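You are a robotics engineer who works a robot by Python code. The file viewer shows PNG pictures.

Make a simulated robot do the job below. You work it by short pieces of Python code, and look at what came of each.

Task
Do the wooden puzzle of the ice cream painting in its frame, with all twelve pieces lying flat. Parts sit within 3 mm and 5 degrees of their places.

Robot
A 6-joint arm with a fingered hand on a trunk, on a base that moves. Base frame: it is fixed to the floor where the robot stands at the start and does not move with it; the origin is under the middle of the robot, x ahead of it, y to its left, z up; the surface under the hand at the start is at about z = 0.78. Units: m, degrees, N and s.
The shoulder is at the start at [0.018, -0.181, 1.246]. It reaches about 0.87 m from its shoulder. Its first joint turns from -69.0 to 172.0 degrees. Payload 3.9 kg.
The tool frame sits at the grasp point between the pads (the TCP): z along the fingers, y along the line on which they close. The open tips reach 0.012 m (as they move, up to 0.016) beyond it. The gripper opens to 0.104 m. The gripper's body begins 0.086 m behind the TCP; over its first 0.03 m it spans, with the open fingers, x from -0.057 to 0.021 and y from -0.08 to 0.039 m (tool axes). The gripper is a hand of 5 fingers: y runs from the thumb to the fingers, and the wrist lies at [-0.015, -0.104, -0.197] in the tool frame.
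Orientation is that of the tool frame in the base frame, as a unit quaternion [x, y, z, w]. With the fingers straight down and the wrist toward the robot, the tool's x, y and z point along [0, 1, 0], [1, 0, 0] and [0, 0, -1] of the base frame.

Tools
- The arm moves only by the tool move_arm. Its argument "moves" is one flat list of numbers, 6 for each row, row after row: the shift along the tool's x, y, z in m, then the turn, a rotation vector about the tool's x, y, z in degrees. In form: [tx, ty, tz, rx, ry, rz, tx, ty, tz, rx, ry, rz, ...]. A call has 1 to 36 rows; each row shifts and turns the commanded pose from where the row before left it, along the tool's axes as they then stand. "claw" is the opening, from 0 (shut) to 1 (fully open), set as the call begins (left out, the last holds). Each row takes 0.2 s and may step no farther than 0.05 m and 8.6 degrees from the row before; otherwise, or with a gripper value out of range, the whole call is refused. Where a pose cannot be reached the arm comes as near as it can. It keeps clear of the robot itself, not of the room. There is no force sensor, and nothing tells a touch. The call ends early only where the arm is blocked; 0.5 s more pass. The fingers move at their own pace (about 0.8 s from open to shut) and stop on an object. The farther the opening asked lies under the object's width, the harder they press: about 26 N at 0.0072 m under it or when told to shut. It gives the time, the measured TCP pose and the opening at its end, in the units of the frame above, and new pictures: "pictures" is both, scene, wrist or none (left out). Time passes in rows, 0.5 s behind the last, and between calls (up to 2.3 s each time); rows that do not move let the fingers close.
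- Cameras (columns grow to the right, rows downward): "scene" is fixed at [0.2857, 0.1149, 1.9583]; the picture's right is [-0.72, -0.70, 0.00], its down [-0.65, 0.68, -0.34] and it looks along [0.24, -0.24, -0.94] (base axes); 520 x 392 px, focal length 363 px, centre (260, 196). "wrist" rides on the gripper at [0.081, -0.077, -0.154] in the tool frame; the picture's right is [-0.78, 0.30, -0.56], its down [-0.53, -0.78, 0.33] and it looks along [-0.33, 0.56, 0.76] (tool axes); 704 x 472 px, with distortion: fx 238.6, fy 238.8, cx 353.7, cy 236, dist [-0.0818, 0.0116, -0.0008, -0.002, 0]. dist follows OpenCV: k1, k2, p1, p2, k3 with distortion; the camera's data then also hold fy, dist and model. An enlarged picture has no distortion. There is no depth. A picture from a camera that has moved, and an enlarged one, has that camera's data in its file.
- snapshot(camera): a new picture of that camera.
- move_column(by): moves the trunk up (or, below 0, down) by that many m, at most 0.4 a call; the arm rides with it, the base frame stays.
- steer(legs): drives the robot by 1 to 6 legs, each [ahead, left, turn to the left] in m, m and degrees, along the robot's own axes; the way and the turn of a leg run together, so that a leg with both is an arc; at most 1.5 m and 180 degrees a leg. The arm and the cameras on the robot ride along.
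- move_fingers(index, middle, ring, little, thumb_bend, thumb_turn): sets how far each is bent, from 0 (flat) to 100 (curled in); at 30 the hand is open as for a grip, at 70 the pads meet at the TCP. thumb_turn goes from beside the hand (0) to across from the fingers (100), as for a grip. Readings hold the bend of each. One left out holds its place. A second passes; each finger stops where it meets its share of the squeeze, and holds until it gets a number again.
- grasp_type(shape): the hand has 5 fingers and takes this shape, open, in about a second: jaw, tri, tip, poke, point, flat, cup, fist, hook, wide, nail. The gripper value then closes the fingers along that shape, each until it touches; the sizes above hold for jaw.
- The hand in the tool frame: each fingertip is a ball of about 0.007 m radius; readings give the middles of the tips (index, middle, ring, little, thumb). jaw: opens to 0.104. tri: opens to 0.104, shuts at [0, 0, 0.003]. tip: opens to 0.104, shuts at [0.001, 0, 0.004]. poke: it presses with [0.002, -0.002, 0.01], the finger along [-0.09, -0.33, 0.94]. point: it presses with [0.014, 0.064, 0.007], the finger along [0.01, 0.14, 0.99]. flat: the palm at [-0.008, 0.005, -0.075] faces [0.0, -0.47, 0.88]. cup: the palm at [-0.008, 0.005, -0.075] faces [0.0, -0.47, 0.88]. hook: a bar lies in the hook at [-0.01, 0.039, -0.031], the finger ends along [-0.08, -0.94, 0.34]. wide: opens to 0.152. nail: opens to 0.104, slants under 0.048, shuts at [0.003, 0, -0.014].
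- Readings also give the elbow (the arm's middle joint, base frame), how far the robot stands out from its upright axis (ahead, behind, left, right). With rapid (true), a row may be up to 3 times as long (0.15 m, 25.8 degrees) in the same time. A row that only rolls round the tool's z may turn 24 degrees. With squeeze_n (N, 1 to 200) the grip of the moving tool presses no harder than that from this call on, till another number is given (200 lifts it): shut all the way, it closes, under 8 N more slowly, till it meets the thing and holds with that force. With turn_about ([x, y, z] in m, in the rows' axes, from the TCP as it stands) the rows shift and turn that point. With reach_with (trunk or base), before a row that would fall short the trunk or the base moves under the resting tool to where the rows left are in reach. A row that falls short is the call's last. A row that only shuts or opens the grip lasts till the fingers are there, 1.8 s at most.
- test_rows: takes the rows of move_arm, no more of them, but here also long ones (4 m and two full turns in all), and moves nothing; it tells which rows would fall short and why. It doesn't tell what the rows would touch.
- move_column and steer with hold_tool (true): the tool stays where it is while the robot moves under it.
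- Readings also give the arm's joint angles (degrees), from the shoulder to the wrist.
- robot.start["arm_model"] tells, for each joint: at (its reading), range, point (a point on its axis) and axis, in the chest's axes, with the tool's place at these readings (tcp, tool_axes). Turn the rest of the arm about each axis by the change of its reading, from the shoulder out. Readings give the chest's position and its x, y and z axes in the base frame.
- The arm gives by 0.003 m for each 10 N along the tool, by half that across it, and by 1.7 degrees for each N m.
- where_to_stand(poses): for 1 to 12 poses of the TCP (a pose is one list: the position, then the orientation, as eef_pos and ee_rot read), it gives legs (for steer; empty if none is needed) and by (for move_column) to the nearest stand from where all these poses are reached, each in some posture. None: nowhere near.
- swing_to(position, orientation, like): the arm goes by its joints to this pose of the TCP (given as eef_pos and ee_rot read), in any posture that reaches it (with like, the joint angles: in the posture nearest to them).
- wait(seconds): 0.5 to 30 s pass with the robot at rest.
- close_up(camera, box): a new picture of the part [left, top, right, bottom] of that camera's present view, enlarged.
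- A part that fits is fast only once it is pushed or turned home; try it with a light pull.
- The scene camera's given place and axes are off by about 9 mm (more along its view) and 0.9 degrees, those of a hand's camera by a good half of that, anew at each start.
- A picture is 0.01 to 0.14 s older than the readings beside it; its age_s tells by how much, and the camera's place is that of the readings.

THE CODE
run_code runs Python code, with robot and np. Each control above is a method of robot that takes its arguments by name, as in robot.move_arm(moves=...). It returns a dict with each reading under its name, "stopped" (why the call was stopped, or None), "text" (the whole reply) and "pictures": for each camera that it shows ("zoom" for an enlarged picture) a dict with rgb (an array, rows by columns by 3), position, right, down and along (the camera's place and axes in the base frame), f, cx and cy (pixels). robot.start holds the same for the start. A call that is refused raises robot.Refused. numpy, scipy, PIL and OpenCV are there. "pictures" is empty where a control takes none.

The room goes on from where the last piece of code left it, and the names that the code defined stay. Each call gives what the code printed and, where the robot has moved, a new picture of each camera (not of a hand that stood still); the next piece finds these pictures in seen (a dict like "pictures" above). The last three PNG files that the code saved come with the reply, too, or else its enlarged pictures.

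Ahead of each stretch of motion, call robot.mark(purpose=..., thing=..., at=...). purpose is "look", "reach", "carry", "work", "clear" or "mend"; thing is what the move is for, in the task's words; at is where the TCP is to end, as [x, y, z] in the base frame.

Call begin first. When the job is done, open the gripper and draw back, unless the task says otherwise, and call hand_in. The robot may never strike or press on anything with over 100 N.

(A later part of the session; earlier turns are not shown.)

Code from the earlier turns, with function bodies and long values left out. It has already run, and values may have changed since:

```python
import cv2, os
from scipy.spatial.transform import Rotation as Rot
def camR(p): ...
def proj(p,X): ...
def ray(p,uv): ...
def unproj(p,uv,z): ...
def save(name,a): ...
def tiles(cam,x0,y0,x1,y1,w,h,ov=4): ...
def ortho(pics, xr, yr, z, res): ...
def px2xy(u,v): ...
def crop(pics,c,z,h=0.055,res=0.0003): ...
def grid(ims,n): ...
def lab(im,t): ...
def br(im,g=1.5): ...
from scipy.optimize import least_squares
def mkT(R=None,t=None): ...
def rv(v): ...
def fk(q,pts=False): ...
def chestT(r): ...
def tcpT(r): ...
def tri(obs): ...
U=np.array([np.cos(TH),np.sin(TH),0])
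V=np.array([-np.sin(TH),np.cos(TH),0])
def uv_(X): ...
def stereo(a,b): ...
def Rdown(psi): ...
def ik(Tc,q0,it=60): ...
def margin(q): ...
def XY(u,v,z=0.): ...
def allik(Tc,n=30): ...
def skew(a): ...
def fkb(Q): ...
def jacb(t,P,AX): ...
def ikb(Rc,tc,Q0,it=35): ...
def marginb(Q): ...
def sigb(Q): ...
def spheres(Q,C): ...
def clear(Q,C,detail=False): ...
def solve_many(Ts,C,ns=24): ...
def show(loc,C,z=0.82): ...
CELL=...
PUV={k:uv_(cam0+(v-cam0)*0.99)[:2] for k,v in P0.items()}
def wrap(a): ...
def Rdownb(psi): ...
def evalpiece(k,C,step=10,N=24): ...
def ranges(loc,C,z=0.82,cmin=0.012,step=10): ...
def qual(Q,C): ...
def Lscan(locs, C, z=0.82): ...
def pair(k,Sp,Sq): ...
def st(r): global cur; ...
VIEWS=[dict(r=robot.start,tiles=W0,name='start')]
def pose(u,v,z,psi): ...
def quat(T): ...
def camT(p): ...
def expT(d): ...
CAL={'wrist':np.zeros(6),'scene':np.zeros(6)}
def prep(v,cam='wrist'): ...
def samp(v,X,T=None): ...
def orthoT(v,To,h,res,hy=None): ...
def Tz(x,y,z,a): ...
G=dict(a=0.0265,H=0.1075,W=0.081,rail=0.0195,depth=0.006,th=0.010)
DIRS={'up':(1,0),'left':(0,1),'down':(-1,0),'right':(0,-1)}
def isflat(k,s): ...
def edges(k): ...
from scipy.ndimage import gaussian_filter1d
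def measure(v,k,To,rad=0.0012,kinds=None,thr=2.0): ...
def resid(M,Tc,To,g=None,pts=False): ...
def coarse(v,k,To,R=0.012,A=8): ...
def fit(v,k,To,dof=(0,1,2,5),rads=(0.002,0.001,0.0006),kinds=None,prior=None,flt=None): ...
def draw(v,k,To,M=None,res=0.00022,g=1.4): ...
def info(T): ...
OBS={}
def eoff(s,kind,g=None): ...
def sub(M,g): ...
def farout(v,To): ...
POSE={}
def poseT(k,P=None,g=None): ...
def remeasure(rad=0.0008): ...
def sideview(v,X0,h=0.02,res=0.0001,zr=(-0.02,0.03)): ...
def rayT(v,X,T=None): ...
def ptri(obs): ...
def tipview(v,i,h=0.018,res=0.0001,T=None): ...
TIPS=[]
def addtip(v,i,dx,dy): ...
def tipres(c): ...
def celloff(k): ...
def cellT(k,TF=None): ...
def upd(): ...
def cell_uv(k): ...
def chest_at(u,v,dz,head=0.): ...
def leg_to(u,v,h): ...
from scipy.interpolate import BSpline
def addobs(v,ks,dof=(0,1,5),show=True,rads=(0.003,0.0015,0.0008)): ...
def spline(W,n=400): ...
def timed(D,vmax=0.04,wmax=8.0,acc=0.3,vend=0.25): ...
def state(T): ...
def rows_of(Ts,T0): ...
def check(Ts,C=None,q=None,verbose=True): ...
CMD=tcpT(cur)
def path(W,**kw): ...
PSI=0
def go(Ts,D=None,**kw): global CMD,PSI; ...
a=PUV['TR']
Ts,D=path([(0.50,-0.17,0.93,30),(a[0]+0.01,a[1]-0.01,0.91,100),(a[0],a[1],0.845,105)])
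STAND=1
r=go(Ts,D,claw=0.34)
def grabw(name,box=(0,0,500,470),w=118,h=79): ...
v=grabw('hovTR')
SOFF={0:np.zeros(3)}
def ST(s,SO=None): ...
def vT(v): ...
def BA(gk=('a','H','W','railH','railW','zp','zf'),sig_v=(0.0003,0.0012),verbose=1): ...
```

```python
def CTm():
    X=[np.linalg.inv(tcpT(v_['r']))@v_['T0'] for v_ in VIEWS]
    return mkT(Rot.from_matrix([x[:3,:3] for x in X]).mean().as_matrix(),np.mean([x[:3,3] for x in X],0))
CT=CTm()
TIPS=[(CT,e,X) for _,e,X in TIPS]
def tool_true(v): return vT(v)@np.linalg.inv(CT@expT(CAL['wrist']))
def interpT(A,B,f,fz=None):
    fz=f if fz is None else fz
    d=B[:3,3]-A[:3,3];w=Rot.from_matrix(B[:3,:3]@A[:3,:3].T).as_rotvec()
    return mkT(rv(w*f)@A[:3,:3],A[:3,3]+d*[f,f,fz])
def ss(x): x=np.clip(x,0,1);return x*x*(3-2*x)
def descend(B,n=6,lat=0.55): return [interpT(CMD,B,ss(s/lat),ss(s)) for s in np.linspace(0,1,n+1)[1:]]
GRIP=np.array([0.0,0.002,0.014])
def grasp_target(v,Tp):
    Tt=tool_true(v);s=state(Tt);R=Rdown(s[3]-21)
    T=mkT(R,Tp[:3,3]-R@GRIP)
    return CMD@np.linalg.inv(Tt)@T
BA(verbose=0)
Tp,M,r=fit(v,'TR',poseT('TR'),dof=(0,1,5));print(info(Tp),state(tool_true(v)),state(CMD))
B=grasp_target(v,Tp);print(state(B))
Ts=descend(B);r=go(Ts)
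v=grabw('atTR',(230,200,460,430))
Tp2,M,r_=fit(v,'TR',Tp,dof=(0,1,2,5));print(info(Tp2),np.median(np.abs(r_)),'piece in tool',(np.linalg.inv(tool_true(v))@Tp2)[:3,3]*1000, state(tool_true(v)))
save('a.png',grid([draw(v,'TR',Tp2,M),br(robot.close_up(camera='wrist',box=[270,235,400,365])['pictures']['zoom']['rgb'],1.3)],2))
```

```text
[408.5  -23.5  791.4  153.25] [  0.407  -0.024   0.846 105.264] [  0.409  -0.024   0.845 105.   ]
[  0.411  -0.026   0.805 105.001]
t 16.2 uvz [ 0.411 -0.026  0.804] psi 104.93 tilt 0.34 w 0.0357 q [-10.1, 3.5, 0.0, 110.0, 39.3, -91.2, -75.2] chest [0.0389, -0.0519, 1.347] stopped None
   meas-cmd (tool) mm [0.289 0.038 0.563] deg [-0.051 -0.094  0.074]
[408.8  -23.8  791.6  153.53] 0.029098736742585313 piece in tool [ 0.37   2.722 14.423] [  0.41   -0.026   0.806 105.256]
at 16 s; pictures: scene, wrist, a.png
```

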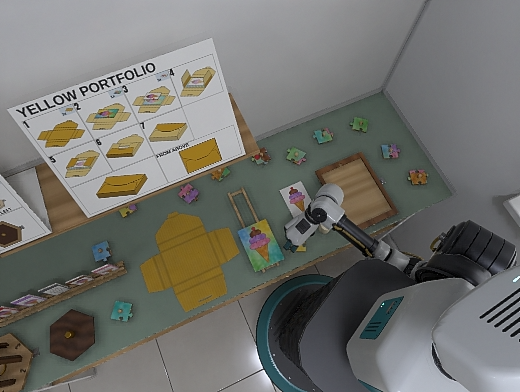

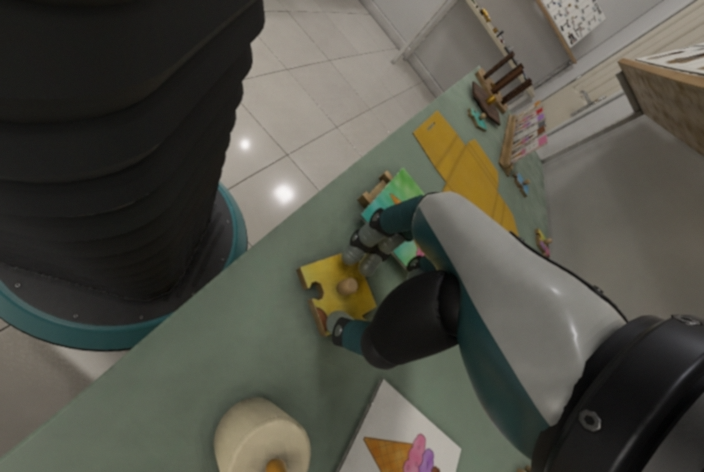

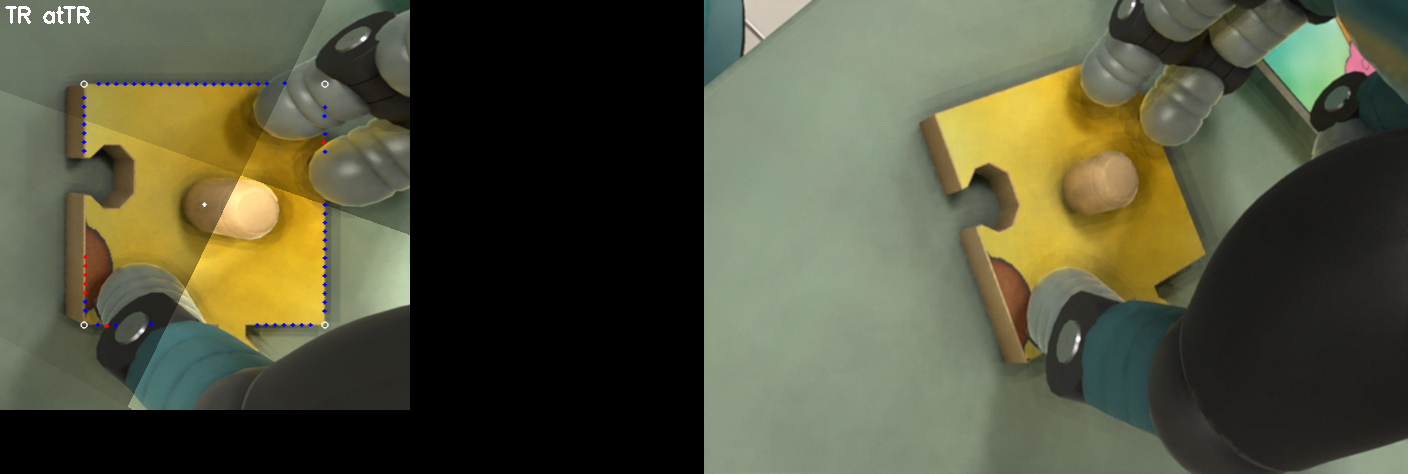

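```python
OBS[('atTR','TR')]=(v,Tp2,M)
def close(sq=10):
    r=st(robot.move_arm(moves=[0]*6,claw=0,squeeze_n=sq));print(r['fingertips'][:2],r['fingertips'][4]);return r
close()
PB=[272,238,413,333]
def grabp(name,wide=None):
    t=[robot.close_up(camera='wrist',box=PB)['pictures']['zoom']]
    if wide: t+=tiles('wrist',*wide,118,79,ov=12)
    v=prep(dict(r=cur,tiles=t,name=name,stand=STAND));VIEWS.append(v);return v
def eul(T): return np.degrees(Rot.from_matrix(T[:3,:3]).as_euler('xyz'))
v=grabp('gripTR')
for dof in [(0,1,5),(0,1,2,5),(0,1,2,3,4,5)]:
    Tp3,M,r_=fit(v,'TR',Tp2,dof=dof);print(info(Tp3),eul(Tp3),np.median(np.abs(r_)),'piece in tool',(np.linalg.inv(tool_true(v))@Tp3)[:3,3]*1000)
save('a.png',grid([draw(v,'TR',Tp3,M),br(v['tiles'][0]['rgb'],1.3)],2))
```

```text
t 18.2 uvz [ 0.409 -0.027  0.804] psi 104.93 tilt 0.36 w 0.005 q [-10.3, 3.6, 0.0, 110.1, 39.3, -91.2, -75.3] chest [0.0389, -0.0519, 1.347] stopped None
[[0.0092, 0.007, 0.0046], [-0.0089, 0.0086, 0.0036]] [-0.0006, -0.01, 0.0019]
[408.   -24.2  791.6  150.98] [  0.      0.    129.976] 0.08837577450656643 piece in tool [-0.203  1.335 13.926]
[407.6  -25.4  794.3  151.15] [  0.      0.    130.146] 0.09479486954368059 piece in tool [ 0.526  0.279 11.28 ]
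[408.   -24.1  792.   150.28] [ -0.962   1.859 129.285] 0.03595043244519064 piece in tool [-0.209  1.384 13.558]
at 18 s; pictures: scene, wrist, a.png
```

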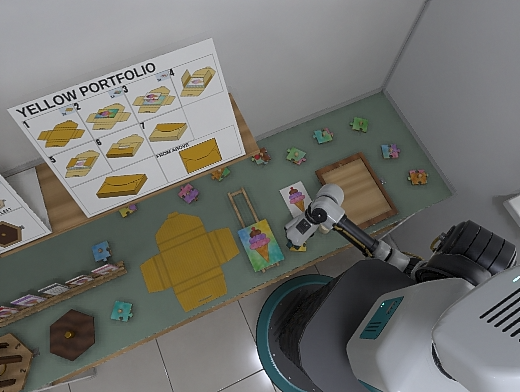

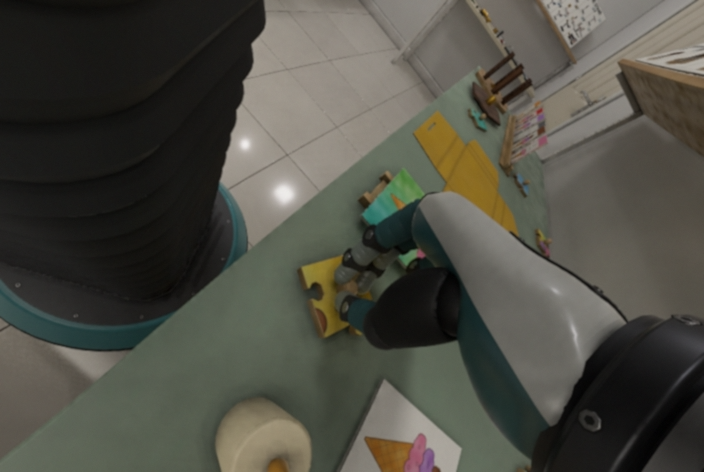

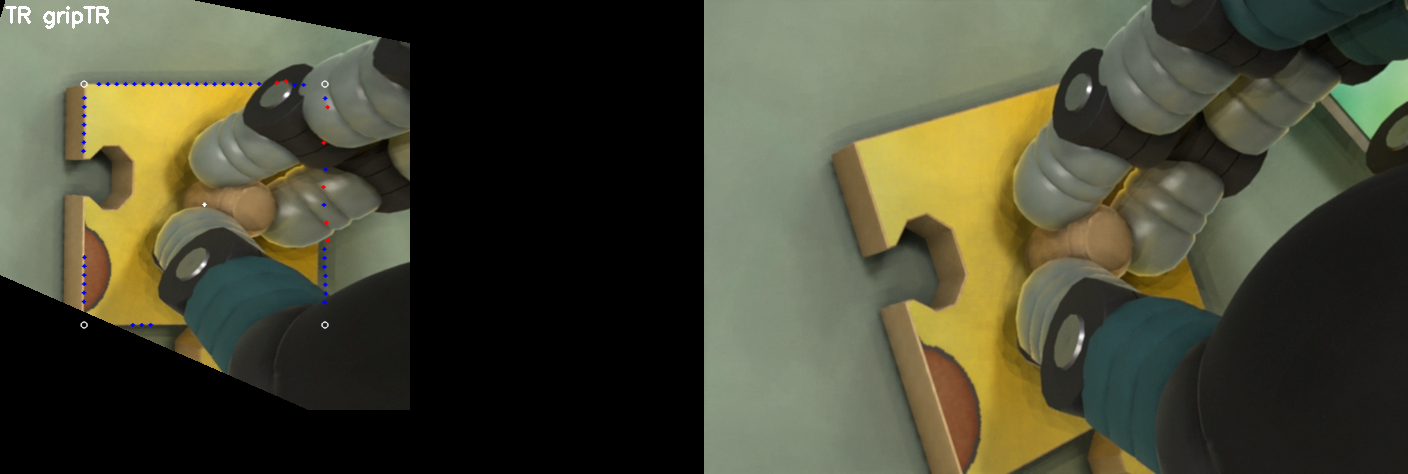

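```python
def VN(n): return [x for x in VIEWS if x['name']==n][-1]
def gridim(v,T,h=0.011,res=0.00004):
    im=br(orthoT(v,T,h,res),1.4).copy();n=im.shape[0]
    for m in range(-10,11,2):
        p=int(n/2-m*0.001/res);cv2.line(im,(p,0),(p,12),(255,255,255),1);cv2.line(im,(0,p),(12,p),(255,255,255),1)
        cv2.putText(im,str(m),(p-8,26),0,0.4,(255,255,255),1);cv2.putText(im,str(m),(14,p+4),0,0.4,(255,255,255),1)
    return im
a=G['a']
def best(n,k): v=VN(n);return v,fit(v,k,poseT(k),dof=(0,1,5))[0]
v1,T1=best('hovTR','TR');v2,T2=best('steer1','L2');v3,T3=best('start','TR')
save('a.png',grid([gridim(v1,T1@Tz(0.006,a,0,90)@Tz(-0.005,0,0,0)),gridim(v2,T2@Tz(-a,0.005,0,180)@Tz(0.005,0,0,0)),gridim(v3,T3@Tz(-a,-0.006,0,180)@Tz(0.005,0,0,0))],3))
```

```text
at 18 s; pictures: a.png
```

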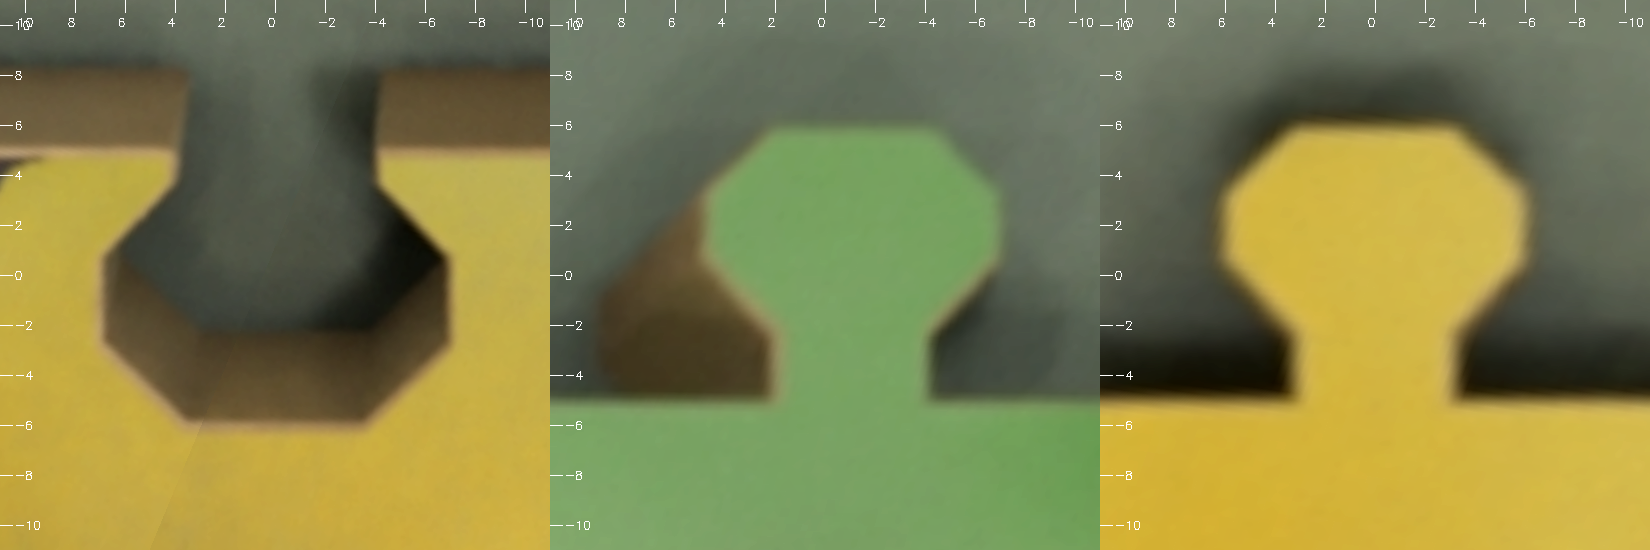

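```python
JOINT={'TL':dict(right='s',down='t'),'TM':dict(up='t',left='t',right='t',down='s'),'TR':dict(left='s',down='t'),
'L1':dict(up='s',right='t',down='s'),'M1':dict(up='t',left='s',right='s',down='t'),'R1':dict(up='s',left='t',down='s'),
'L2':dict(up='t',right='s',down='t'),'M2':dict(up='s',left='t',right='t',down='s'),'R2':dict(up='t',left='s',down='t'),
'BL':dict(up='s',right='t'),'BM':dict(up='t',left='s',right='s'),'BR':dict(up='s',left='t')}
PROF={'t':np.array([(-3.1,0),(-3.1,2.7),(-5.95,5.6),(-5.95,8.2),(-3.2,10.95),(3.2,10.95),(5.95,8.2),(5.95,5.6),(3.1,2.7),(3.1,0)])/1000,
      's':np.array([(-4.05,0),(-4.05,-1.35),(-6.95,-4.3),(-6.95,-7.7),(-3.6,-10.9),(3.6,-10.9),(6.95,-7.7),(6.95,-4.3),(4.05,-1.35),(4.05,0)])/1000}
OFF={}
def sidepoly(k,s,off=None):
    n=np.array(DIRS[s],float);t=np.array([-n[1],n[0]]);a=G['a'];P=[(-a,0)]
    if s in JOINT[k]:
        o=OFF.get((k,s),0) if off is None else off;P+=list(PROF[JOINT[k][s]]+[o,0])
    P.append((a,0));P=np.array(P);return n*(a+P[:,1:])+t*P[:,:1]
def outline(k): return np.concatenate([sidepoly(k,s)[:-1] for s in ('up','left','down','right')])
def polysamples(P,sp=0.0015,m=0.0011,closed=True):
    pts=[];ns=[]
    for i in range(len(P) if closed else len(P)-1):
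        a,b=P[i],P[(i+1)%len(P)];L=np.linalg.norm(b-a)
        if L<2*m:continue
        t=(b-a)/L;nn=max(1,int((L-2*m)/sp)+1)
        for s in (np.linspace(m,L-m,nn) if nn>1 else [L/2]):pts.append(a+t*s);ns.append([t[1],-t[0]])
    return np.array(pts),np.array(ns)
def jointscore(v,k,s,To):
    res=0.0001;h=0.045;im=cv2.GaussianBlur(orthoT(v,To,h,res).astype(np.float32),(0,0),2)
    gy=-cv2.Sobel(im,cv2.CV_32F,1,0);gx=-cv2.Sobel(im,cv2.CV_32F,0,1);offs=np.arange(-0.009,0.009,0.0001);S=[]
    for o in offs:
        p,n=polysamples(sidepoly(k,s,o)[1:-1],0.0008,0.0007,False);i=np.round((h-p[:,0])/res-0.5).astype(int);j=np.round((h-p[:,1])/res-0.5).astype(int)
        S.append(np.mean(np.linalg.norm(gx[i,j]*n[:,:1]+gy[i,j]*n[:,1:],axis=1)**0.8))
    return offs,np.array(S)
OPP={'up':'down','down':'up','left':'right','right':'left'};AT={v_:k for k,v_ in CELL.items()}
def nb(k,s): r,c=CELL[k];d=DIRS[s];return AT.get((r-d[0],c-d[1]))
SCO={}
for (n,k),(v_,T,M) in OBS.items():
    if k=='F':continue
    T=fit(v_,k,poseT(k),dof=(0,1,5),rads=(0.001,0.0006))[0]
    for s in JOINT[k]:
        offs,S=jointscore(v_,k,s,T);SCO[(k,s)]=SCO.get((k,s),0)+S
for (k,s),S in SCO.items(): OFF[(k,s)]=offs[S.argmax()]
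for k in CELL: print(k,{s:(round(OFF[(k,s)]*1000,1),round(-OFF.get((nb(k,s),OPP[s]),np.nan)*1000,1)) for s in JOINT[k]})
save('a.png',br(VN('gripTR')['tiles'][0]['rgb'],1.3))
```

```text
TL {'right': (np.float64(-3.0), np.float64(-3.0)), 'down': (np.float64(3.0), np.float64(2.9))}
TM {'up': (np.float64(0.1), nan), 'left': (np.float64(3.0), np.float64(3.0)), 'right': (np.float64(6.2), np.float64(6.1)), 'down': (np.float64(-0.0), np.float64(-0.1))}
TR {'left': (np.float64(-6.1), np.float64(-6.2)), 'down': (np.float64(5.9), np.float64(6.0))}
L1 {'up': (np.float64(-2.9), np.float64(-3.0)), 'right': (np.float64(-0.0), np.float64(0.0)), 'down': (np.float64(-0.0), np.float64(-0.1))}
M1 {'up': (np.float64(0.1), np.float64(0.0)), 'left': (np.float64(-0.0), np.float64(0.0)), 'right': (np.float64(-6.0), np.float64(-5.8)), 'down': (np.float64(-0.1), np.float64(-0.1))}
R1 {'up': (np.float64(-6.0), np.float64(-5.9)), 'left': (np.float64(5.8), np.float64(6.0)), 'down': (np.float64(2.9), np.float64(3.0))}
L2 {'up': (np.float64(0.1), np.float64(0.0)), 'right': (np.float64(-3.0), np.float64(-2.9)), 'down': (np.float64(-6.0), np.float64(-6.0))}
M2 {'up': (np.float64(0.1), np.float64(0.1)), 'left': (np.float64(2.9), np.float64(3.0)), 'right': (np.float64(6.0), np.float64(5.9)), 'down': (np.float64(-0.0), np.float64(-0.1))}
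R2 {'up': (np.float64(-3.0), np.float64(-2.9)), 'left': (np.float64(-5.9), np.float64(-6.0)), 'down': (np.float64(-6.0), np.float64(-5.9))}
BL {'up': (np.float64(6.0), np.float64(6.0)), 'right': (np.float64(6.0), np.float64(6.0))}
BM {'up': (np.float64(0.1), np.float64(0.0)), 'left': (np.float64(-6.0), np.float64(-6.0)), 'right': (np.float64(5.9), np.float64(6.0))}
BR {'up': (np.float64(5.9), np.float64(6.0)), 'left': (np.float64(-6.0), np.float64(-5.9))}
at 18 s; pictures: a.png
```

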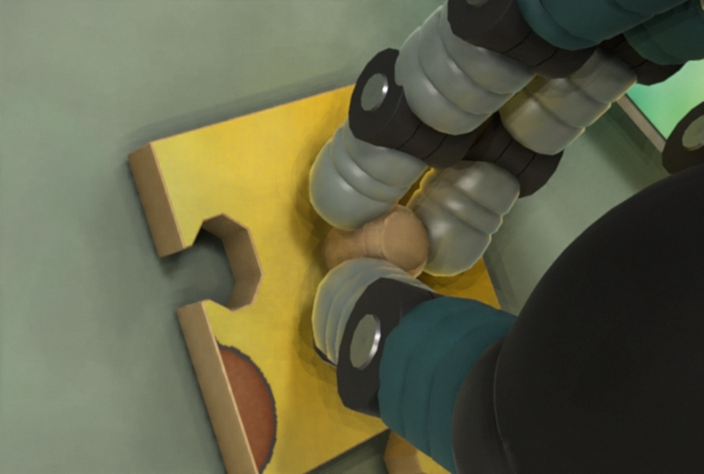

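```python
for ks_ in OFF: OFF[ks_]=round(OFF[ks_]/0.003)*0.003
pw0=robot.start['pictures']['wrist']
def nrm_tile(p,P): return (np.array(P,float)-[p['cx'],p['cy']])/p['f']
def nrm_full(P): d=ray(pw0,np.array(P,float))@np.linalg.inv(camR(pw0));return d[:,:2]/d[:,2:]
MS=600;MO=np.array([1200,1000])
def mkmask(add,cut,dil):
    m=np.zeros((2000,2400),np.uint8)
    for P in add: cv2.fillPoly(m,[np.round(P*MS+MO).astype(np.int32)],1)
    for P in cut: cv2.fillPoly(m,[np.round(P*MS+MO).astype(np.int32)],0)
    return cv2.dilate(m,cv2.getStructuringElement(cv2.MORPH_ELLIPSE,(2*dil+1,2*dil+1)))
tg=VN('gripTR')['tiles'][0]
BODY=nrm_full([(372,228),(385,205),(420,192),(460,191),(510,226),(560,253),(627,316),(704,311),(704,472),(533,472),(498,440),(468,390),(458,346),(420,348),(385,351),(365,338),(380,300),(404,275),(404,250)])
MASK={'shut':mkmask([BODY,nrm_tile(tg,[(445,0),(400,48),(378,48),(355,80),(348,118),(315,158),(307,190),(315,215),(335,228),(322,250),(330,272),(315,290),(311,325),(316,352),(335,366),(338,400),(378,416),(420,448),(452,474),(704,474),(704,0)])],
  [nrm_tile(tg,[(425,276),(455,276),(484,256),(503,218),(520,198),(545,188),(562,152),(585,125),(620,95),(640,85),(662,85),(704,52),(704,100),(675,125),(660,160),(668,176),(630,197),(585,230),(545,275),(520,314),(480,300),(435,290)])],5)}
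MASK['open']=mkmask([BODY,nrm_full([(340,258),(346,246),(353,232),(372,212),(385,205),(410,232),(392,256),(380,266),(372,278),(361,274),(358,265),(347,266)]),nrm_full([(326,322),(333,311),(346,311),(352,318),(372,321),(385,295),(460,300),(460,345),(420,352),(385,368),(366,361),(360,353),(332,344)])],[],5)
def masked(rays,name):
    q=np.round(rays[:,:2]/rays[:,2:]*MS+MO).astype(int);q=np.clip(q,0,[2399,1999]);return MASK[name][q[:,1],q[:,0]]>0
def inpoly(P,poly,m):
    c=(poly*1e4).astype(np.float32).reshape(-1,1,2);return np.array([cv2.pointPolygonTest(c,(float(p[0]*1e4),float(p[1]*1e4)),True)>-m*1e4 for p in P],bool)
def occluded(X,cam,occ,own=None):
    bad=np.zeros(len(X),bool)
    for k,To in occ:
        x=(X-To[:3,3])@To[:3,:3];o=(cam-To[:3,3])@To[:3,:3];d=o-x
        for z in (0.002,0.006,0.01,0.0155):
            s=(z-x[:,2])/d[:,2];bad|=(s>0)&(np.linalg.norm((x+d*s[:,None])[:,:2],axis=1)<0.0072)
        if k!=own:
            for z in (0,-0.004,-G['th']):
                s=(z-x[:,2])/d[:,2];P=(x+d*s[:,None])[:,:2];g=(s*d[:,2]>0.0012)&(np.abs(P).max(1)<0.041)
                if g.any(): bad[np.where(g)[0][inpoly(P[g],outline(k),0.001)]]=True
    return bad
def framesamples():
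    H,W=G['H'],G['W'];so=np.array([(H-y-0*0.001,x) for x,y in PROF['s']])
    inner=np.array([(H,-W)]+list(so)+[(H,W),(-H,W),(-H,-W)]);p,n=polysamples(inner,0.0025,0.0013);n=-n
    Ho,Wo=H+G['railH'],W+G['railW'];p2,n2=polysamples(np.array([(Ho,-Wo),(Ho,Wo),(-Ho,Wo),(-Ho,-Wo)]),0.003,0.003)
    return np.concatenate([p,p2]),np.concatenate([n,n2]),np.concatenate([np.zeros(len(p)),np.ones(len(p2))])
def measure2(v,k,To,rad,mask=None,occ=(),thr=3.0,keep=None):
    Tc=vT(v);co=(Tc[:3,3]-To[:3,3])@To[:3,:3]
    if k=='F':p,n,kind=framesamples();th=G['depth']
    else:p,n=polysamples(outline(k));kind=np.zeros(len(p));th=G['th']
    vis=((co[:2]-p)*n).sum(1)/co[2]
    g=~((vis>0)&(vis*th<0.0008))
    if k=='F': g&=~((kind==1)&(vis>0))
    p3=np.c_[p,0*p[:,0]];n3=np.c_[n,0*p[:,0]];X=p3@To[:3,:3].T+To[:3,3]
    if mask:
        for e in (-1,0,1): g&=~masked((X+e*min(rad,0.001)*n3@To[:3,:3].T-Tc[:3,3])@Tc[:3,:3],mask)
    oc=[o for o in occ if o[0]!=k]+([(k,To)] if k!='F' else [])
    g&=~occluded(X,Tc[:3,3],oc,k)
    if keep is not None: g&=keep(X,p,n,vis,kind)
    p3,n3,vis,kind=p3[g],n3[g],vis[g],kind[g]
    E=dict(p=np.zeros((0,3)),n=np.zeros((0,3)),ray=np.zeros((0,3)),m=np.zeros(0),vis=np.zeros(0))
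    if not len(p3):return E
    px=np.linalg.norm(co)/v['tiles'][0]['f'];step=min(px*0.5,0.0001);sg=max(px*1.1,0.00012)/step
    o=np.arange(-rad-4*sg*step,rad+4*sg*step,step);t3=np.c_[-n3[:,1],n3[:,0],n3[:,2]];al=np.linspace(-0.0005,0.0005,5)
    P=p3[:,None,None]+al[None,:,None,None]*t3[:,None,None]+o[None,None,:,None]*n3[:,None,None]
    im,ok=samp(v,P@To[:3,:3].T+To[:3,3]);pr=im.mean(1);ok=ok.all((1,2))
    gr=gaussian_filter1d(pr,sg,axis=1,order=1)*sg*2.5;m=np.linalg.norm(gr,axis=2)/1.73
    if k=='F':
        i=(kind==0)&(vis>0);m[i]=(-gr[i].mean(2)).clip(0)
    w=np.exp(-0.5*(o/(rad*0.9))**2)*(np.abs(o)<=rad);I=[];R=[];Mm=[]
    for i in np.where(ok)[0]:
        pk=np.where((m[i,1:-1]>m[i,:-2])&(m[i,1:-1]>=m[i,2:]))[0]+1
        if not len(pk):continue
        j=pk[np.argmax(m[i,pk]*w[pk])]
        if m[i,j]*w[j]<thr:continue
        a,b,c=m[i,j-1:j+2];e=o[j]+step*0.5*(a-c)/(a-2*b+c)
        d=(To[:3,:3]@(p3[i]+n3[i]*e)+To[:3,3]-Tc[:3,3])@Tc[:3,:3];I.append(i);R.append(d/d[2]);Mm.append(m[i,j])
    if not I:return E
    return dict(p=p3[I],n=n3[I],ray=np.array(R),m=np.array(Mm),vis=vis[I])
def resid2(M,Tc,To,pts=False):
    T=np.linalg.inv(To)@Tc;d=M['ray']@T[:3,:3].T;o=T[:3,3];P=o+d*(-o[2]/d[:,2])[:,None];r=((P-M['p'])*M['n']).sum(1)
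    return (r,P) if pts else r
def fit2(v,k,To,dof=(0,1,2,3,4,5),rads=(0.003,0.002,0.001,0.0005),prior=None,Tprior=None,**kw):
    Tc=vT(v);dof=list(dof);T00=To if Tprior is None else Tprior;sd=None
    for rad in rads:
        M=measure2(v,k,To,rad,**kw)
        if len(M['m'])<8: return To,M,np.array([9.]),None
        def D(x): d=np.zeros(6);d[dof]=x;return expT(d)
        sc=max(rad*200,0.08)
        def f(x):
            r=resid2(M,Tc,To@D(x))*1000/sc;r=np.sign(r)*np.sqrt(2*np.log1p(r*r/2))*np.minimum(1,M['m']/12)**0.5*0.6
            if prior is not None:
                E=np.linalg.inv(T00)@To@D(x);r=np.concatenate([r,np.concatenate([E[:3,3],cv2.Rodrigues(E[:3,:3])[0].ravel()])/prior])
            return r
        s=least_squares(f,np.zeros(len(dof)),x_scale=np.array([1e-3]*3+[0.03]*3)[dof]);To=To@D(s.x)
    sd=np.sqrt(np.diag(np.linalg.pinv(s.jac.T@s.jac)))*np.array([1000]*3+[57.3]*3)[dof]
    return To,M,resid2(M,Tc,To)*1000,sd
def draw2(v,k,To,M,res=0.0002,g=1.4,h=None):
    h,hy=(0.045,0.045) if k!='F' else (0.135,0.11)
    im=br(orthoT(v,To,h,res,hy),g).copy();px=lambda p:(int(round(((hy-p[1])/res-0.5)*8)),int(round(((h-p[0])/res-0.5)*8)))
    if len(M['m']):
        r,P=resid2(M,vT(v),To,True)
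        for ri,p in zip(r,P):cv2.circle(im,px(p),11,(0,0,255) if abs(ri)<0.0002 else (255,0,0),-1,cv2.LINE_AA,3)
    if k!='F':
        for p in outline(k):cv2.circle(im,px(p),8,(255,255,255),-1,cv2.LINE_AA,3)
        co=(vT(v)[:3,3]-To[:3,3])@To[:3,:3]
        for z,rr in((0.016,0.004),):
            s=co[2]/(co[2]-z);cv2.circle(im,px(co[:2]*(1-s)),int(rr*s/res*8),(0,255,255),1,cv2.LINE_AA,3)
    return lab(im,k+' '+v['name'])
ims=[]
PRI=np.array([0.005,0.005,0.002,0.06,0.06,0.2])
for n,mk,T0 in [('hovTR','open',Tp),('atTR','open',Tp),('gripTR','shut',Tp2@Tz(0,0,0,-3))]:
    v=VN(n);T,M,r_,sd=fit2(v,'TR',T0,mask=mk,prior=PRI)
    print(n,info(T),eul(T),len(r_),np.median(np.abs(r_)).round(3),sd,'in tool',(np.linalg.inv(tool_true(v))@T)[:3,3]*1000);ims.append(draw2(v,'TR',T,M))
save('a.png',grid(ims,3))
```

```text
hovTR [408.5  -23.3  791.2  153.27] [ -0.092   0.111 132.274] 122 0.015 [0.025 0.103 0.192 0.135 0.226 0.096] in tool [-1.823 -0.287 54.412]
atTR [408.8  -23.7  791.5  153.45] [  0.345   0.887 132.448] 90 0.028 [0.032 0.18  0.297 0.198 0.311 0.129] in tool [ 0.336  2.828 14.573]
gripTR [407.8 -24.4 791.5 150.6] [  1.373   1.311 129.596] 73 0.027 [0.035 0.124 0.192 0.194 0.367 0.156] in tool [ 0.022  1.179 14.034]
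at 18 s; pictures: a.png
```

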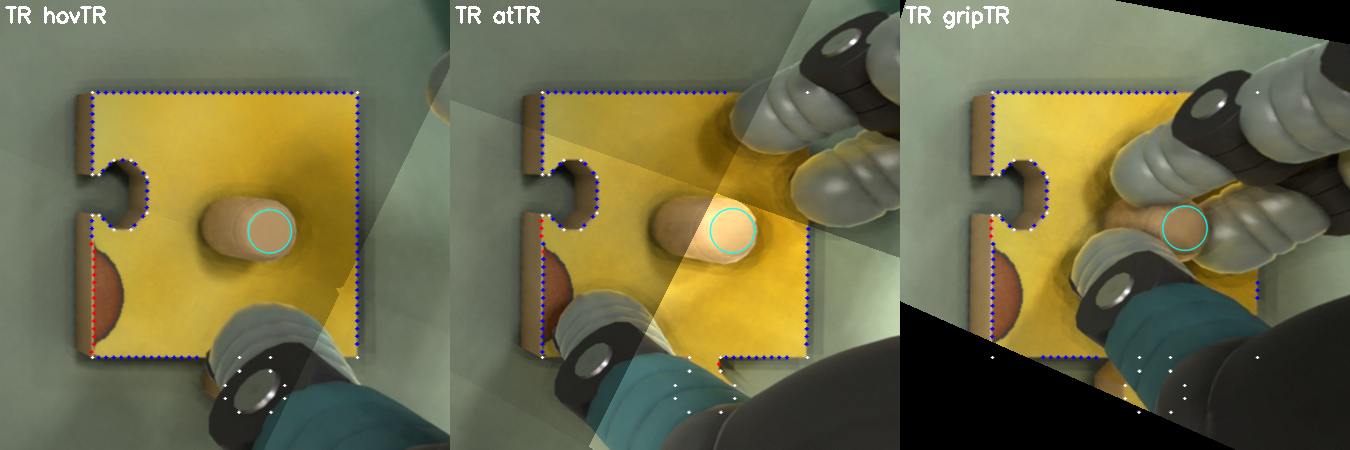

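```python
def measure2(v,k,To,rad,mask=None,occ=(),thr=3.0,keep=None):
    Tc=vT(v);co=(Tc[:3,3]-To[:3,3])@To[:3,:3]
    if k=='F':p,n,kind=framesamples();th=G['depth']
    else:p,n=polysamples(outline(k));kind=np.zeros(len(p));th=G['th']
    vis=((co[:2]-p)*n).sum(1)/co[2]
    g=~((vis>-0.01)&(vis*th<0.0008))
    if k=='F': g&=~((kind==1)&(vis>0))
    p3=np.c_[p,0*p[:,0]];n3=np.c_[n,0*p[:,0]];X=p3@To[:3,:3].T+To[:3,3]
    if mask:
        for e in (-1,0,1): g&=~masked((X+e*min(rad,0.001)*n3@To[:3,:3].T-Tc[:3,3])@Tc[:3,:3],mask)
    oc=[o for o in occ if o[0]!=k]+([(k,To)] if k!='F' else [])
    g&=~occluded(X,Tc[:3,3],oc,k)
    if keep is not None: g&=keep(X,p,n,vis,kind)
    p3,n3,vis,kind=p3[g],n3[g],vis[g],kind[g]
    E=dict(p=np.zeros((0,3)),n=np.zeros((0,3)),ray=np.zeros((0,3)),m=np.zeros(0),vis=np.zeros(0))
    if not len(p3):return E
    px=np.linalg.norm(co)/v['tiles'][0]['f'];step=min(px*0.4,0.0001);sg=max(px*0.8,0.0001)/step
    o=np.arange(-rad-4*sg*step,rad+4*sg*step,step);t3=np.c_[-n3[:,1],n3[:,0],n3[:,2]];al=np.linspace(-0.0006,0.0006,7)
    P=p3[:,None,None]+al[None,:,None,None]*t3[:,None,None]+o[None,None,:,None]*n3[:,None,None]
    im,ok=samp(v,P@To[:3,:3].T+To[:3,3]);pr=im.mean(1);ok=ok.all((1,2))
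    gr=gaussian_filter1d(pr,sg,axis=1,order=1)*sg*2.5*1.25;m=np.linalg.norm(gr,axis=2)/1.73
    i=(kind==0)&(vis>0)
    m[i]=(-gr[i]@np.array([0.34,0.33,0.33] if k=='F' else [0.6,0.3,0.1])).clip(0)
    w=np.exp(-0.5*(o/(rad*0.9))**2)*(np.abs(o)<=rad);I=[];R=[];Mm=[]
    for i in np.where(ok)[0]:
        pk=np.where((m[i,1:-1]>m[i,:-2])&(m[i,1:-1]>=m[i,2:]))[0]+1
        if not len(pk):continue
        j=pk[np.argmax(m[i,pk]*w[pk])]
        if m[i,j]*w[j]<thr:continue
        a,b,c=m[i,j-1:j+2];e=o[j]+step*0.5*(a-c)/(a-2*b+c)
        d=(To[:3,:3]@(p3[i]+n3[i]*e)+To[:3,3]-Tc[:3,3])@Tc[:3,:3];I.append(i);R.append(d/d[2]);Mm.append(m[i,j])
    if not I:return E
    return dict(p=p3[I],n=n3[I],ray=np.array(R),m=np.array(Mm),vis=vis[I])
ims=[]
for n,k,mk,T0 in [('hovTR','TR','open',Tp),('atTR','TR','open',Tp),('gripTR','TR','shut',Tp2@Tz(0,0,0,-3)),('steer1','L2',None,poseT('L2')),('steer1','TM',None,poseT('TM')),('steer1','BM',None,poseT('BM'))]:
    v=VN(n);T,M,r_,sd=fit2(v,k,T0,mask=mk,prior=PRI)
    print(n,info(T),eul(T),len(r_),np.median(np.abs(r_)).round(3),sd,'in tool',(np.linalg.inv(tool_true(v))@T)[:3,3]*1000);ims.append(draw2(v,k,T,M))
save('a.png',grid(ims,3))
```

```text
hovTR [408.5  -23.5  791.4  153.19] [ -0.252  -0.003 132.186] 121 0.028 [0.025 0.095 0.19  0.132 0.232 0.094] in tool [-1.71  -0.426 54.207]
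atTR [408.8  -23.7  791.5  153.33] [ -0.328  -0.094 132.333] 89 0.016 [0.03  0.183 0.311 0.19  0.297 0.129] in tool [ 0.346  2.755 14.558]
gripTR [407.8  -24.7  791.9  150.44] [  0.66   -0.007 129.438] 71 0.011 [0.035 0.126 0.203 0.195 0.376 0.161] in tool [ 0.126  0.92  13.676]
steer1 [ 697.6  -167.4   791.3  -143.95] [  -0.102   -0.198 -164.952] 162 0.038 [0.106 0.135 0.273 0.118 0.132 0.06 ] in tool [ 49.026 106.935 134.192]
steer1 [751.6  -52.8  791.8   90.58] [ 0.047 -0.096 69.583] 177 0.043 [0.064 0.2   0.253 0.08  0.111 0.062] in tool [168.62  148.676 133.795]
steer1 [757.6  106.2  791.7  109.04] [-0.086  0.088 88.039] 154 0.023 [0.13  0.268 0.262 0.064 0.085 0.069] in tool [327.369 137.987 133.841]
at 18 s; pictures: a.png
```

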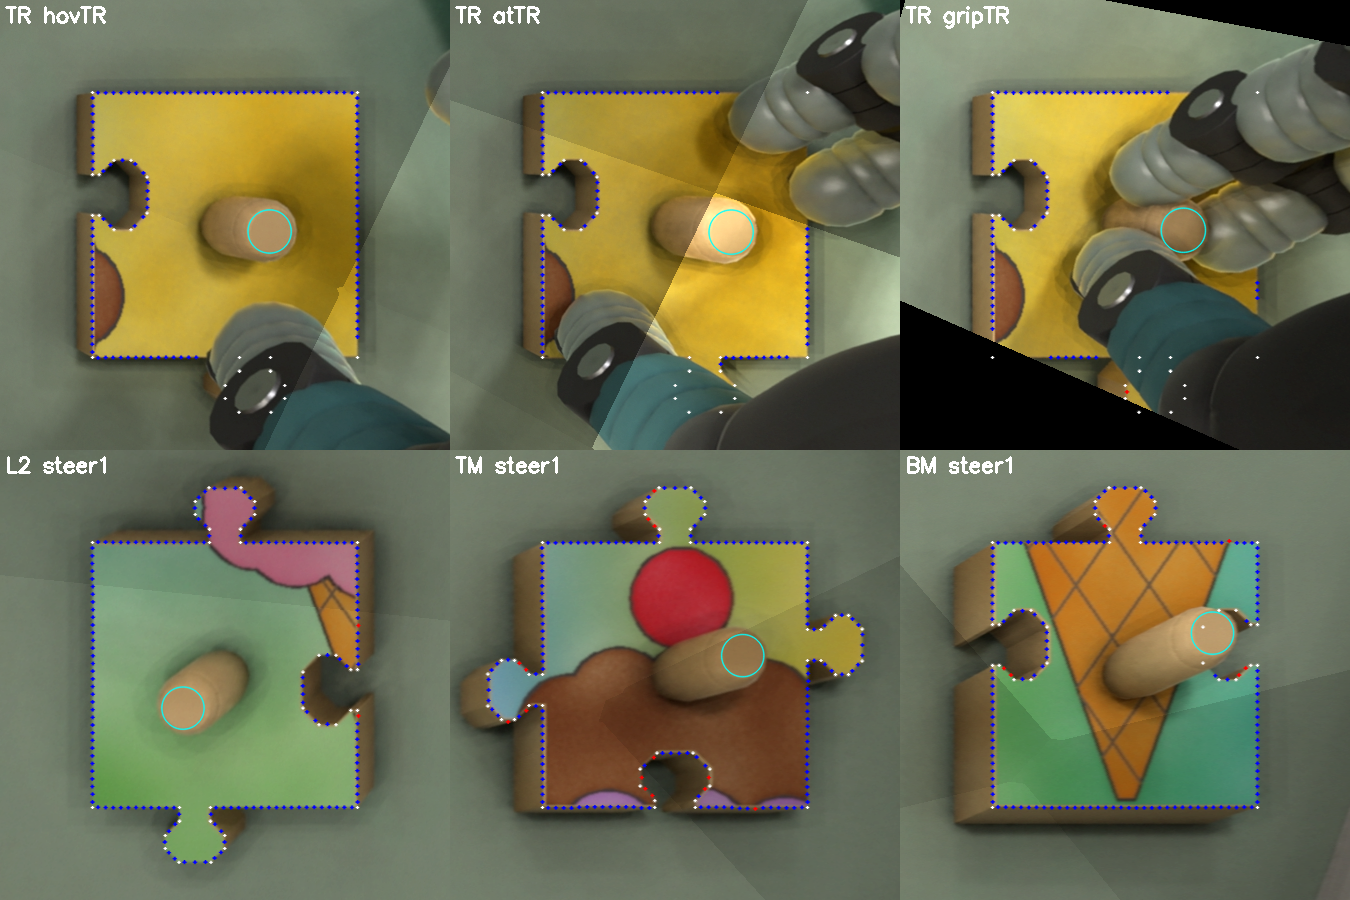

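```python
HELD=dict(k='TR');v=VN('gripTR');T,M,r_,sd=fit2(v,'TR',Tp2@Tz(0,0,0,-3),mask='shut',prior=PRI)
HELD['T']=np.linalg.inv(tool_true(v))@T
PLACED={}
def obstacles():
    O=[('candle',np.array([0.417,-0.13]),0.024,0.832),('easel',np.array([0.46,0.08]),0.09,0.80)]
    for k in CELL:
        if k==HELD.get('k'):continue
        T=PLACED[k] if k in PLACED else poseT(k);O.append((k,uv_(T[:3,3])[:2],0.006,T[2,3]+0.016))
    return O
def lowclear(Ts,held=True):
    out={}
    for n,c,rr,h in obstacles():
        for A,B in zip([CMD]+Ts[:-1],Ts):
            for f in (0.33,0.66,1):
                s=state(interpT(A,B,f));d=max(np.linalg.norm(s[:2]-c)-rr-(0.04 if held else 0.033),s[2]-(0.024 if held else 0.012)-h)
                out[n]=min(out.get(n,9),d)
    return {k:round(x,3) for k,x in out.items() if x<0.02}
def blend_end(Ts,B):
    E=np.linalg.inv(Ts[-1])@B;w=Rot.from_matrix(E[:3,:3]).as_rotvec();n=len(Ts)
    return [T@mkT(rv(w*ss((i+1)/n)),E[:3,3]*ss((i+1)/n)) for i,T in enumerate(Ts)]
def place_cmd(k,dz,v):
    Td=cellT(k)@mkT(t=[0,0,dz])@np.linalg.inv(HELD['T'])
    Tt=tool_true(v);B=Td.copy();B[:3,3]+=CMD[:3,3]-Tt[:3,3]
    B[:3,:3]=rv([0,0,np.radians(wrap(state(CMD)[3]-state(Tt)[3]))])@B[:3,:3];return B
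def carry_plan(k,v,psi_near,zc=0.895,mid=None,dz=0.017):
    B=place_cmd(k,dz,v);b=state(B);b[3]=psi_near+wrap(b[3]-psi_near);a=state(CMD);a[3]=PSI+wrap(a[3]-PSI)
    P=lambda f,z,g:(a[0]+(b[0]-a[0])*f,a[1]+(b[1]-a[1])*f,z,a[3]+(b[3]-a[3])*g)
    W=[P(0,a[2]+0.025,0),P(0,zc,0.08)]+([P(0.5,zc,0.5)] if mid is None else [(m[0],m[1],m[2],a[3]+(b[3]-a[3])*m[3]) for m in mid])+[P(1,zc,0.95),P(1,b[2]+0.025,1),tuple(b)]
    Ts,D=path(W);Ts=blend_end(Ts,B);check(Ts);print(lowclear(Ts),'end',b);return Ts,D
Ts,D=carry_plan('TR',v,-46,zc=0.9)
print(robot.test_rows(moves=rows_of(Ts,CMD))['text'][:200])
robot.mark(purpose='carry',thing='yellow corner piece',at=list(map(float,Ts[-1][:3,3]-[0,0,0.014])))
r=go(Ts,D)
v=grabp('preTR',(150,150,500,470))
T0=tool_true(v)@HELD['T']
Th,M,r_,sd=fit2(v,'TR',T0,mask='shut',prior=PRI);print('held',info(Th),eul(Th),len(r_),np.median(np.abs(r_)),sd);E=np.linalg.inv(T0)@Th;print('slip',E[:3,3]*1000,eul(E))
Tf,Mf,rf,sdf=fit2(v,'F',poseT('F'),mask='shut',occ=[('TR',Th)],prior=np.array([0.005,0.005,0.001,0.003,0.003,0.02]));print('frame',info(Tf),eul(Tf),len(rf),np.median(np.abs(rf)),sdf,'map',info(poseT('F')))
save('a.png',grid([draw2(v,'TR',Th,M,0.00015),draw2(v,'F',Tf,Mf,0.0004)],2))
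```

```text
n 29 ik True margin 12.6 sig 0.041 maxstep 10.3 {'table': 0.042, 'candle': 0.038} qend [-18.  33.   0.  96.  -6. -71.  85.]
{'easel': np.float64(-0.013)} end [  0.566  -0.347   0.825 -46.414]
every row is in reach
fingertips at the last pose, as now bent (base frame): [[0.414, -0.529, 0.819], [0.398, -0.537, 0.821], [0.378, -0.529, 0.882], [0.367, -0.532, 0.888], [0.399, -0.517, 0.821]]
t 24.4 uvz [ 0.564 -0.347  0.824] psi -46.40 tilt 0.46 w 0.0 q [-18.1, 32.5, 0.0, 97.2, -6.6, -72.2, 85.5] chest [0.0396, -0.0546, 1.3478] stopped None
   meas-cmd (tool) mm [-1.539 -0.937  0.869] deg [ 0.38   0.124 -0.015]
held [ 561.3 -349.1  811.3   -1. ] [ -1.462   0.4   -22.004] 24 0.007377345809172348 [0.25  1.126 1.875 1.298 3.39  0.246]
slip [-2.168 -0.964  0.404] [-1.703  0.365  0.017]
frame [ 482.5  -293.    795.1    -0.81] [  0.22   -0.028 -21.809] 147 0.0374997313234704 [0.084 0.164 0.339 0.135 0.059 0.038] map [ 483.7  -291.8   794.6    -0.98]
at 24 s; pictures: scene, wrist, a.png
```

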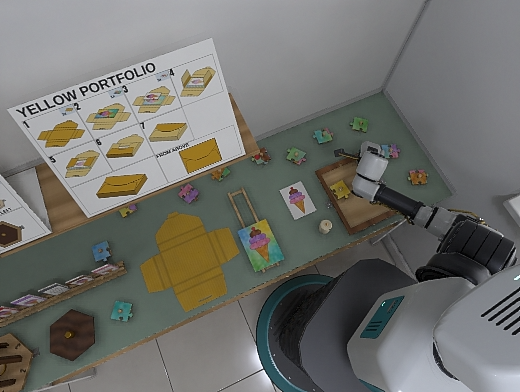

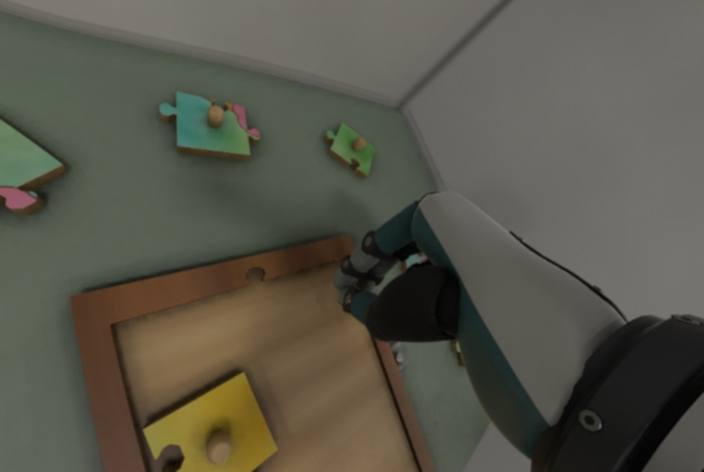

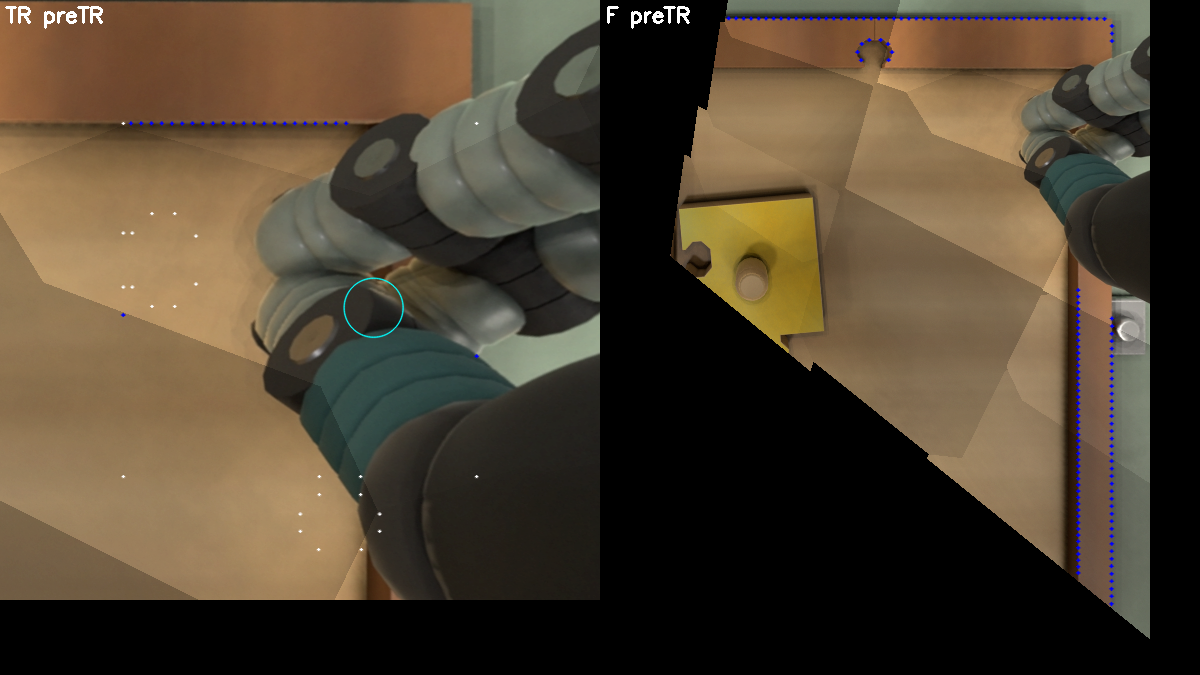

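```python
v=grabw('drop',(0,250,400,470));v['tiles']+=VN('preTR')['tiles']
HELD={}
xy=cellT('L1')[:3,3]
T0=poseT('F')@Tz(0.028,0.05,0.003,4)
T0=coarse(v,'TR',T0,0.012,10)
Td,M,r_,sd=fit2(v,'TR',T0,mask='shut',prior=np.array([0.005,0.005,0.003,0.1,0.1,0.2]));print(info(Td),eul(Td),len(r_),np.median(np.abs(r_)),sd,(np.linalg.inv(Tf)@Td)[:3,3]*1000)
sv=prep(dict(tiles=tiles('scene',300,150,380,215,87,65),name='s3'),'scene')
save('a.png',grid([draw2(v,'TR',Td,M,0.00015),br(orthoT(sv,Td,0.06,0.0002))],2))
```

```text
[ 511.1  -244.    797.9     4.24] [ -0.335  -0.368 -16.755] 104 0.01938278881928948 [0.056 0.033 0.167 0.558 0.259 0.106] [27.902 49.383  2.565]
at 24 s; pictures: a.png
```

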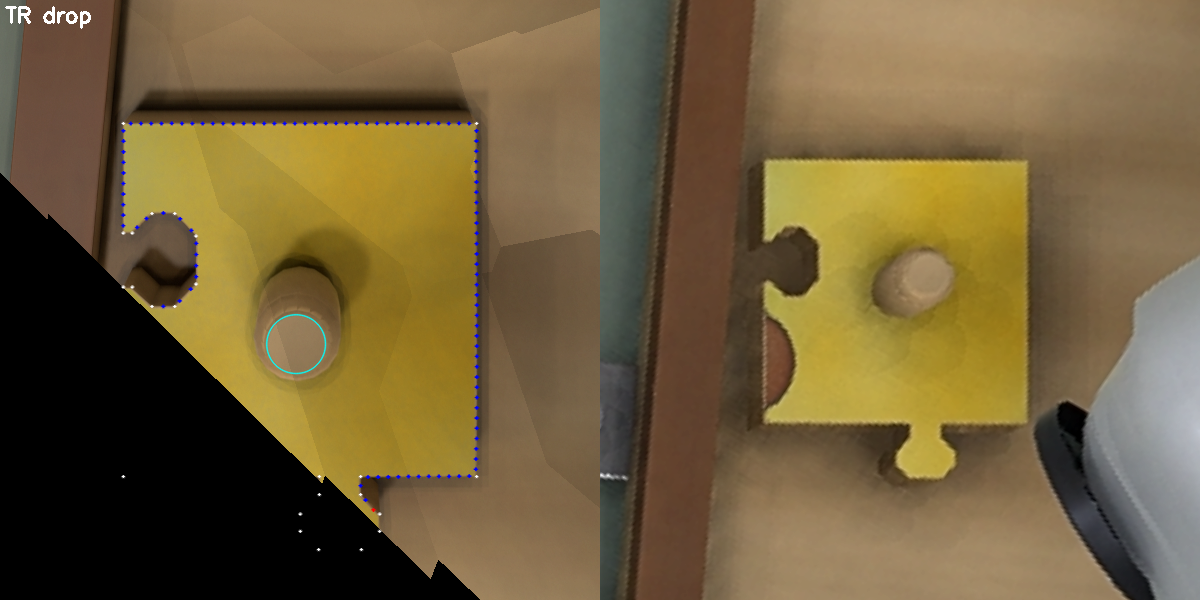

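```python
print(cur['fingertips'])
GRIP=np.array([0.0,0.0015,0.0130])
def reach_cmd(Tp,psi,v,dz=0.):
    R=Rdown(psi-21);B=mkT(R,Tp[:3,3]-R@GRIP+[0,0,dz]);Tt=tool_true(v);B[:3,3]+=CMD[:3,3]-Tt[:3,3];return B
B=reach_cmd(Td,-42,v);b=state(B);a=state(CMD);print(a,b)
Ts,D=path([(a[0]-0.005,a[1]+0.01,0.85,a[3]),(b[0],b[1],0.86,b[3]),(b[0],b[1],0.835,b[3]),tuple(b)],vmax=0.03);Ts=blend_end(Ts,B);check(Ts)
print(D)
robot.mark(purpose='mend',thing='yellow corner piece',at=list(map(float,B[:3,3])))
r=go(Ts,D,claw=0.34)
PB=[268,238,418,345]
v=grabp('at2TR')
T,M,r_,sd=fit2(v,'TR',Td,mask='open',prior=PRI)
def intool(v,T): X=np.linalg.inv(tool_true(v))@T;return X[:3,3]*1000
print(info(T),eul(T),len(r_),np.median(np.abs(r_)).round(3),sd,'in tool',intool(v,T));Td2=T
save('a.png',grid([draw2(v,'TR',T,M),br(v['tiles'][0]['rgb'],1.2)],2))
```

```text
[[0.0071, 0.0033, 0.0042], [-0.0086, 0.0018, 0.0032], [-0.0245, -0.005, -0.0651], [-0.0372, -0.0063, -0.0701], [0.0, -0.0032, 0.0024]]
[  0.566  -0.347   0.825 -46.414] [  0.513  -0.242   0.811 -42.   ]
n 12 ik True margin 34.8 sig 0.082 maxstep 3.6 {'table': 0.046} qend [-18.  12.   0. 102. -25. -73.  77.]
[[  0.564  -0.343   0.831 -46.359]
 [  0.558  -0.331   0.841 -45.968]
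 [  0.548  -0.312   0.849 -45.201]
 [  0.539  -0.294   0.852 -44.402]
 [  0.531  -0.278   0.852 -43.649]
 [  0.524  -0.263   0.851 -42.975]
 [  0.517  -0.251   0.846 -42.418]
 [  0.514  -0.244   0.837 -42.104]
 [  0.513  -0.243   0.827 -42.018]
 [  0.513  -0.242   0.819 -42.002]
 [  0.513  -0.242   0.814 -42.   ]
 [  0.513  -0.242   0.811 -42.   ]]
t 27.1 uvz [ 0.512 -0.241  0.81 ] psi -42.07 tilt 0.16 w 0.034 q [-18.2, 11.7, 0.0, 102.9, -25.1, -73.4, 77.0] chest [0.0392, -0.0517, 1.3475] stopped None
   meas-cmd (tool) mm [-0.283 -1.359  0.56 ] deg [-0.138  0.085  0.066]
[ 512.5  -242.7   797.3     4.15] [  0.027  -0.482 -16.848] 87 0.037 [0.033 0.178 0.293 0.197 0.32  0.133] in tool [ 0.162  1.977 13.343]
at 27 s; pictures: scene, wrist, a.png
```

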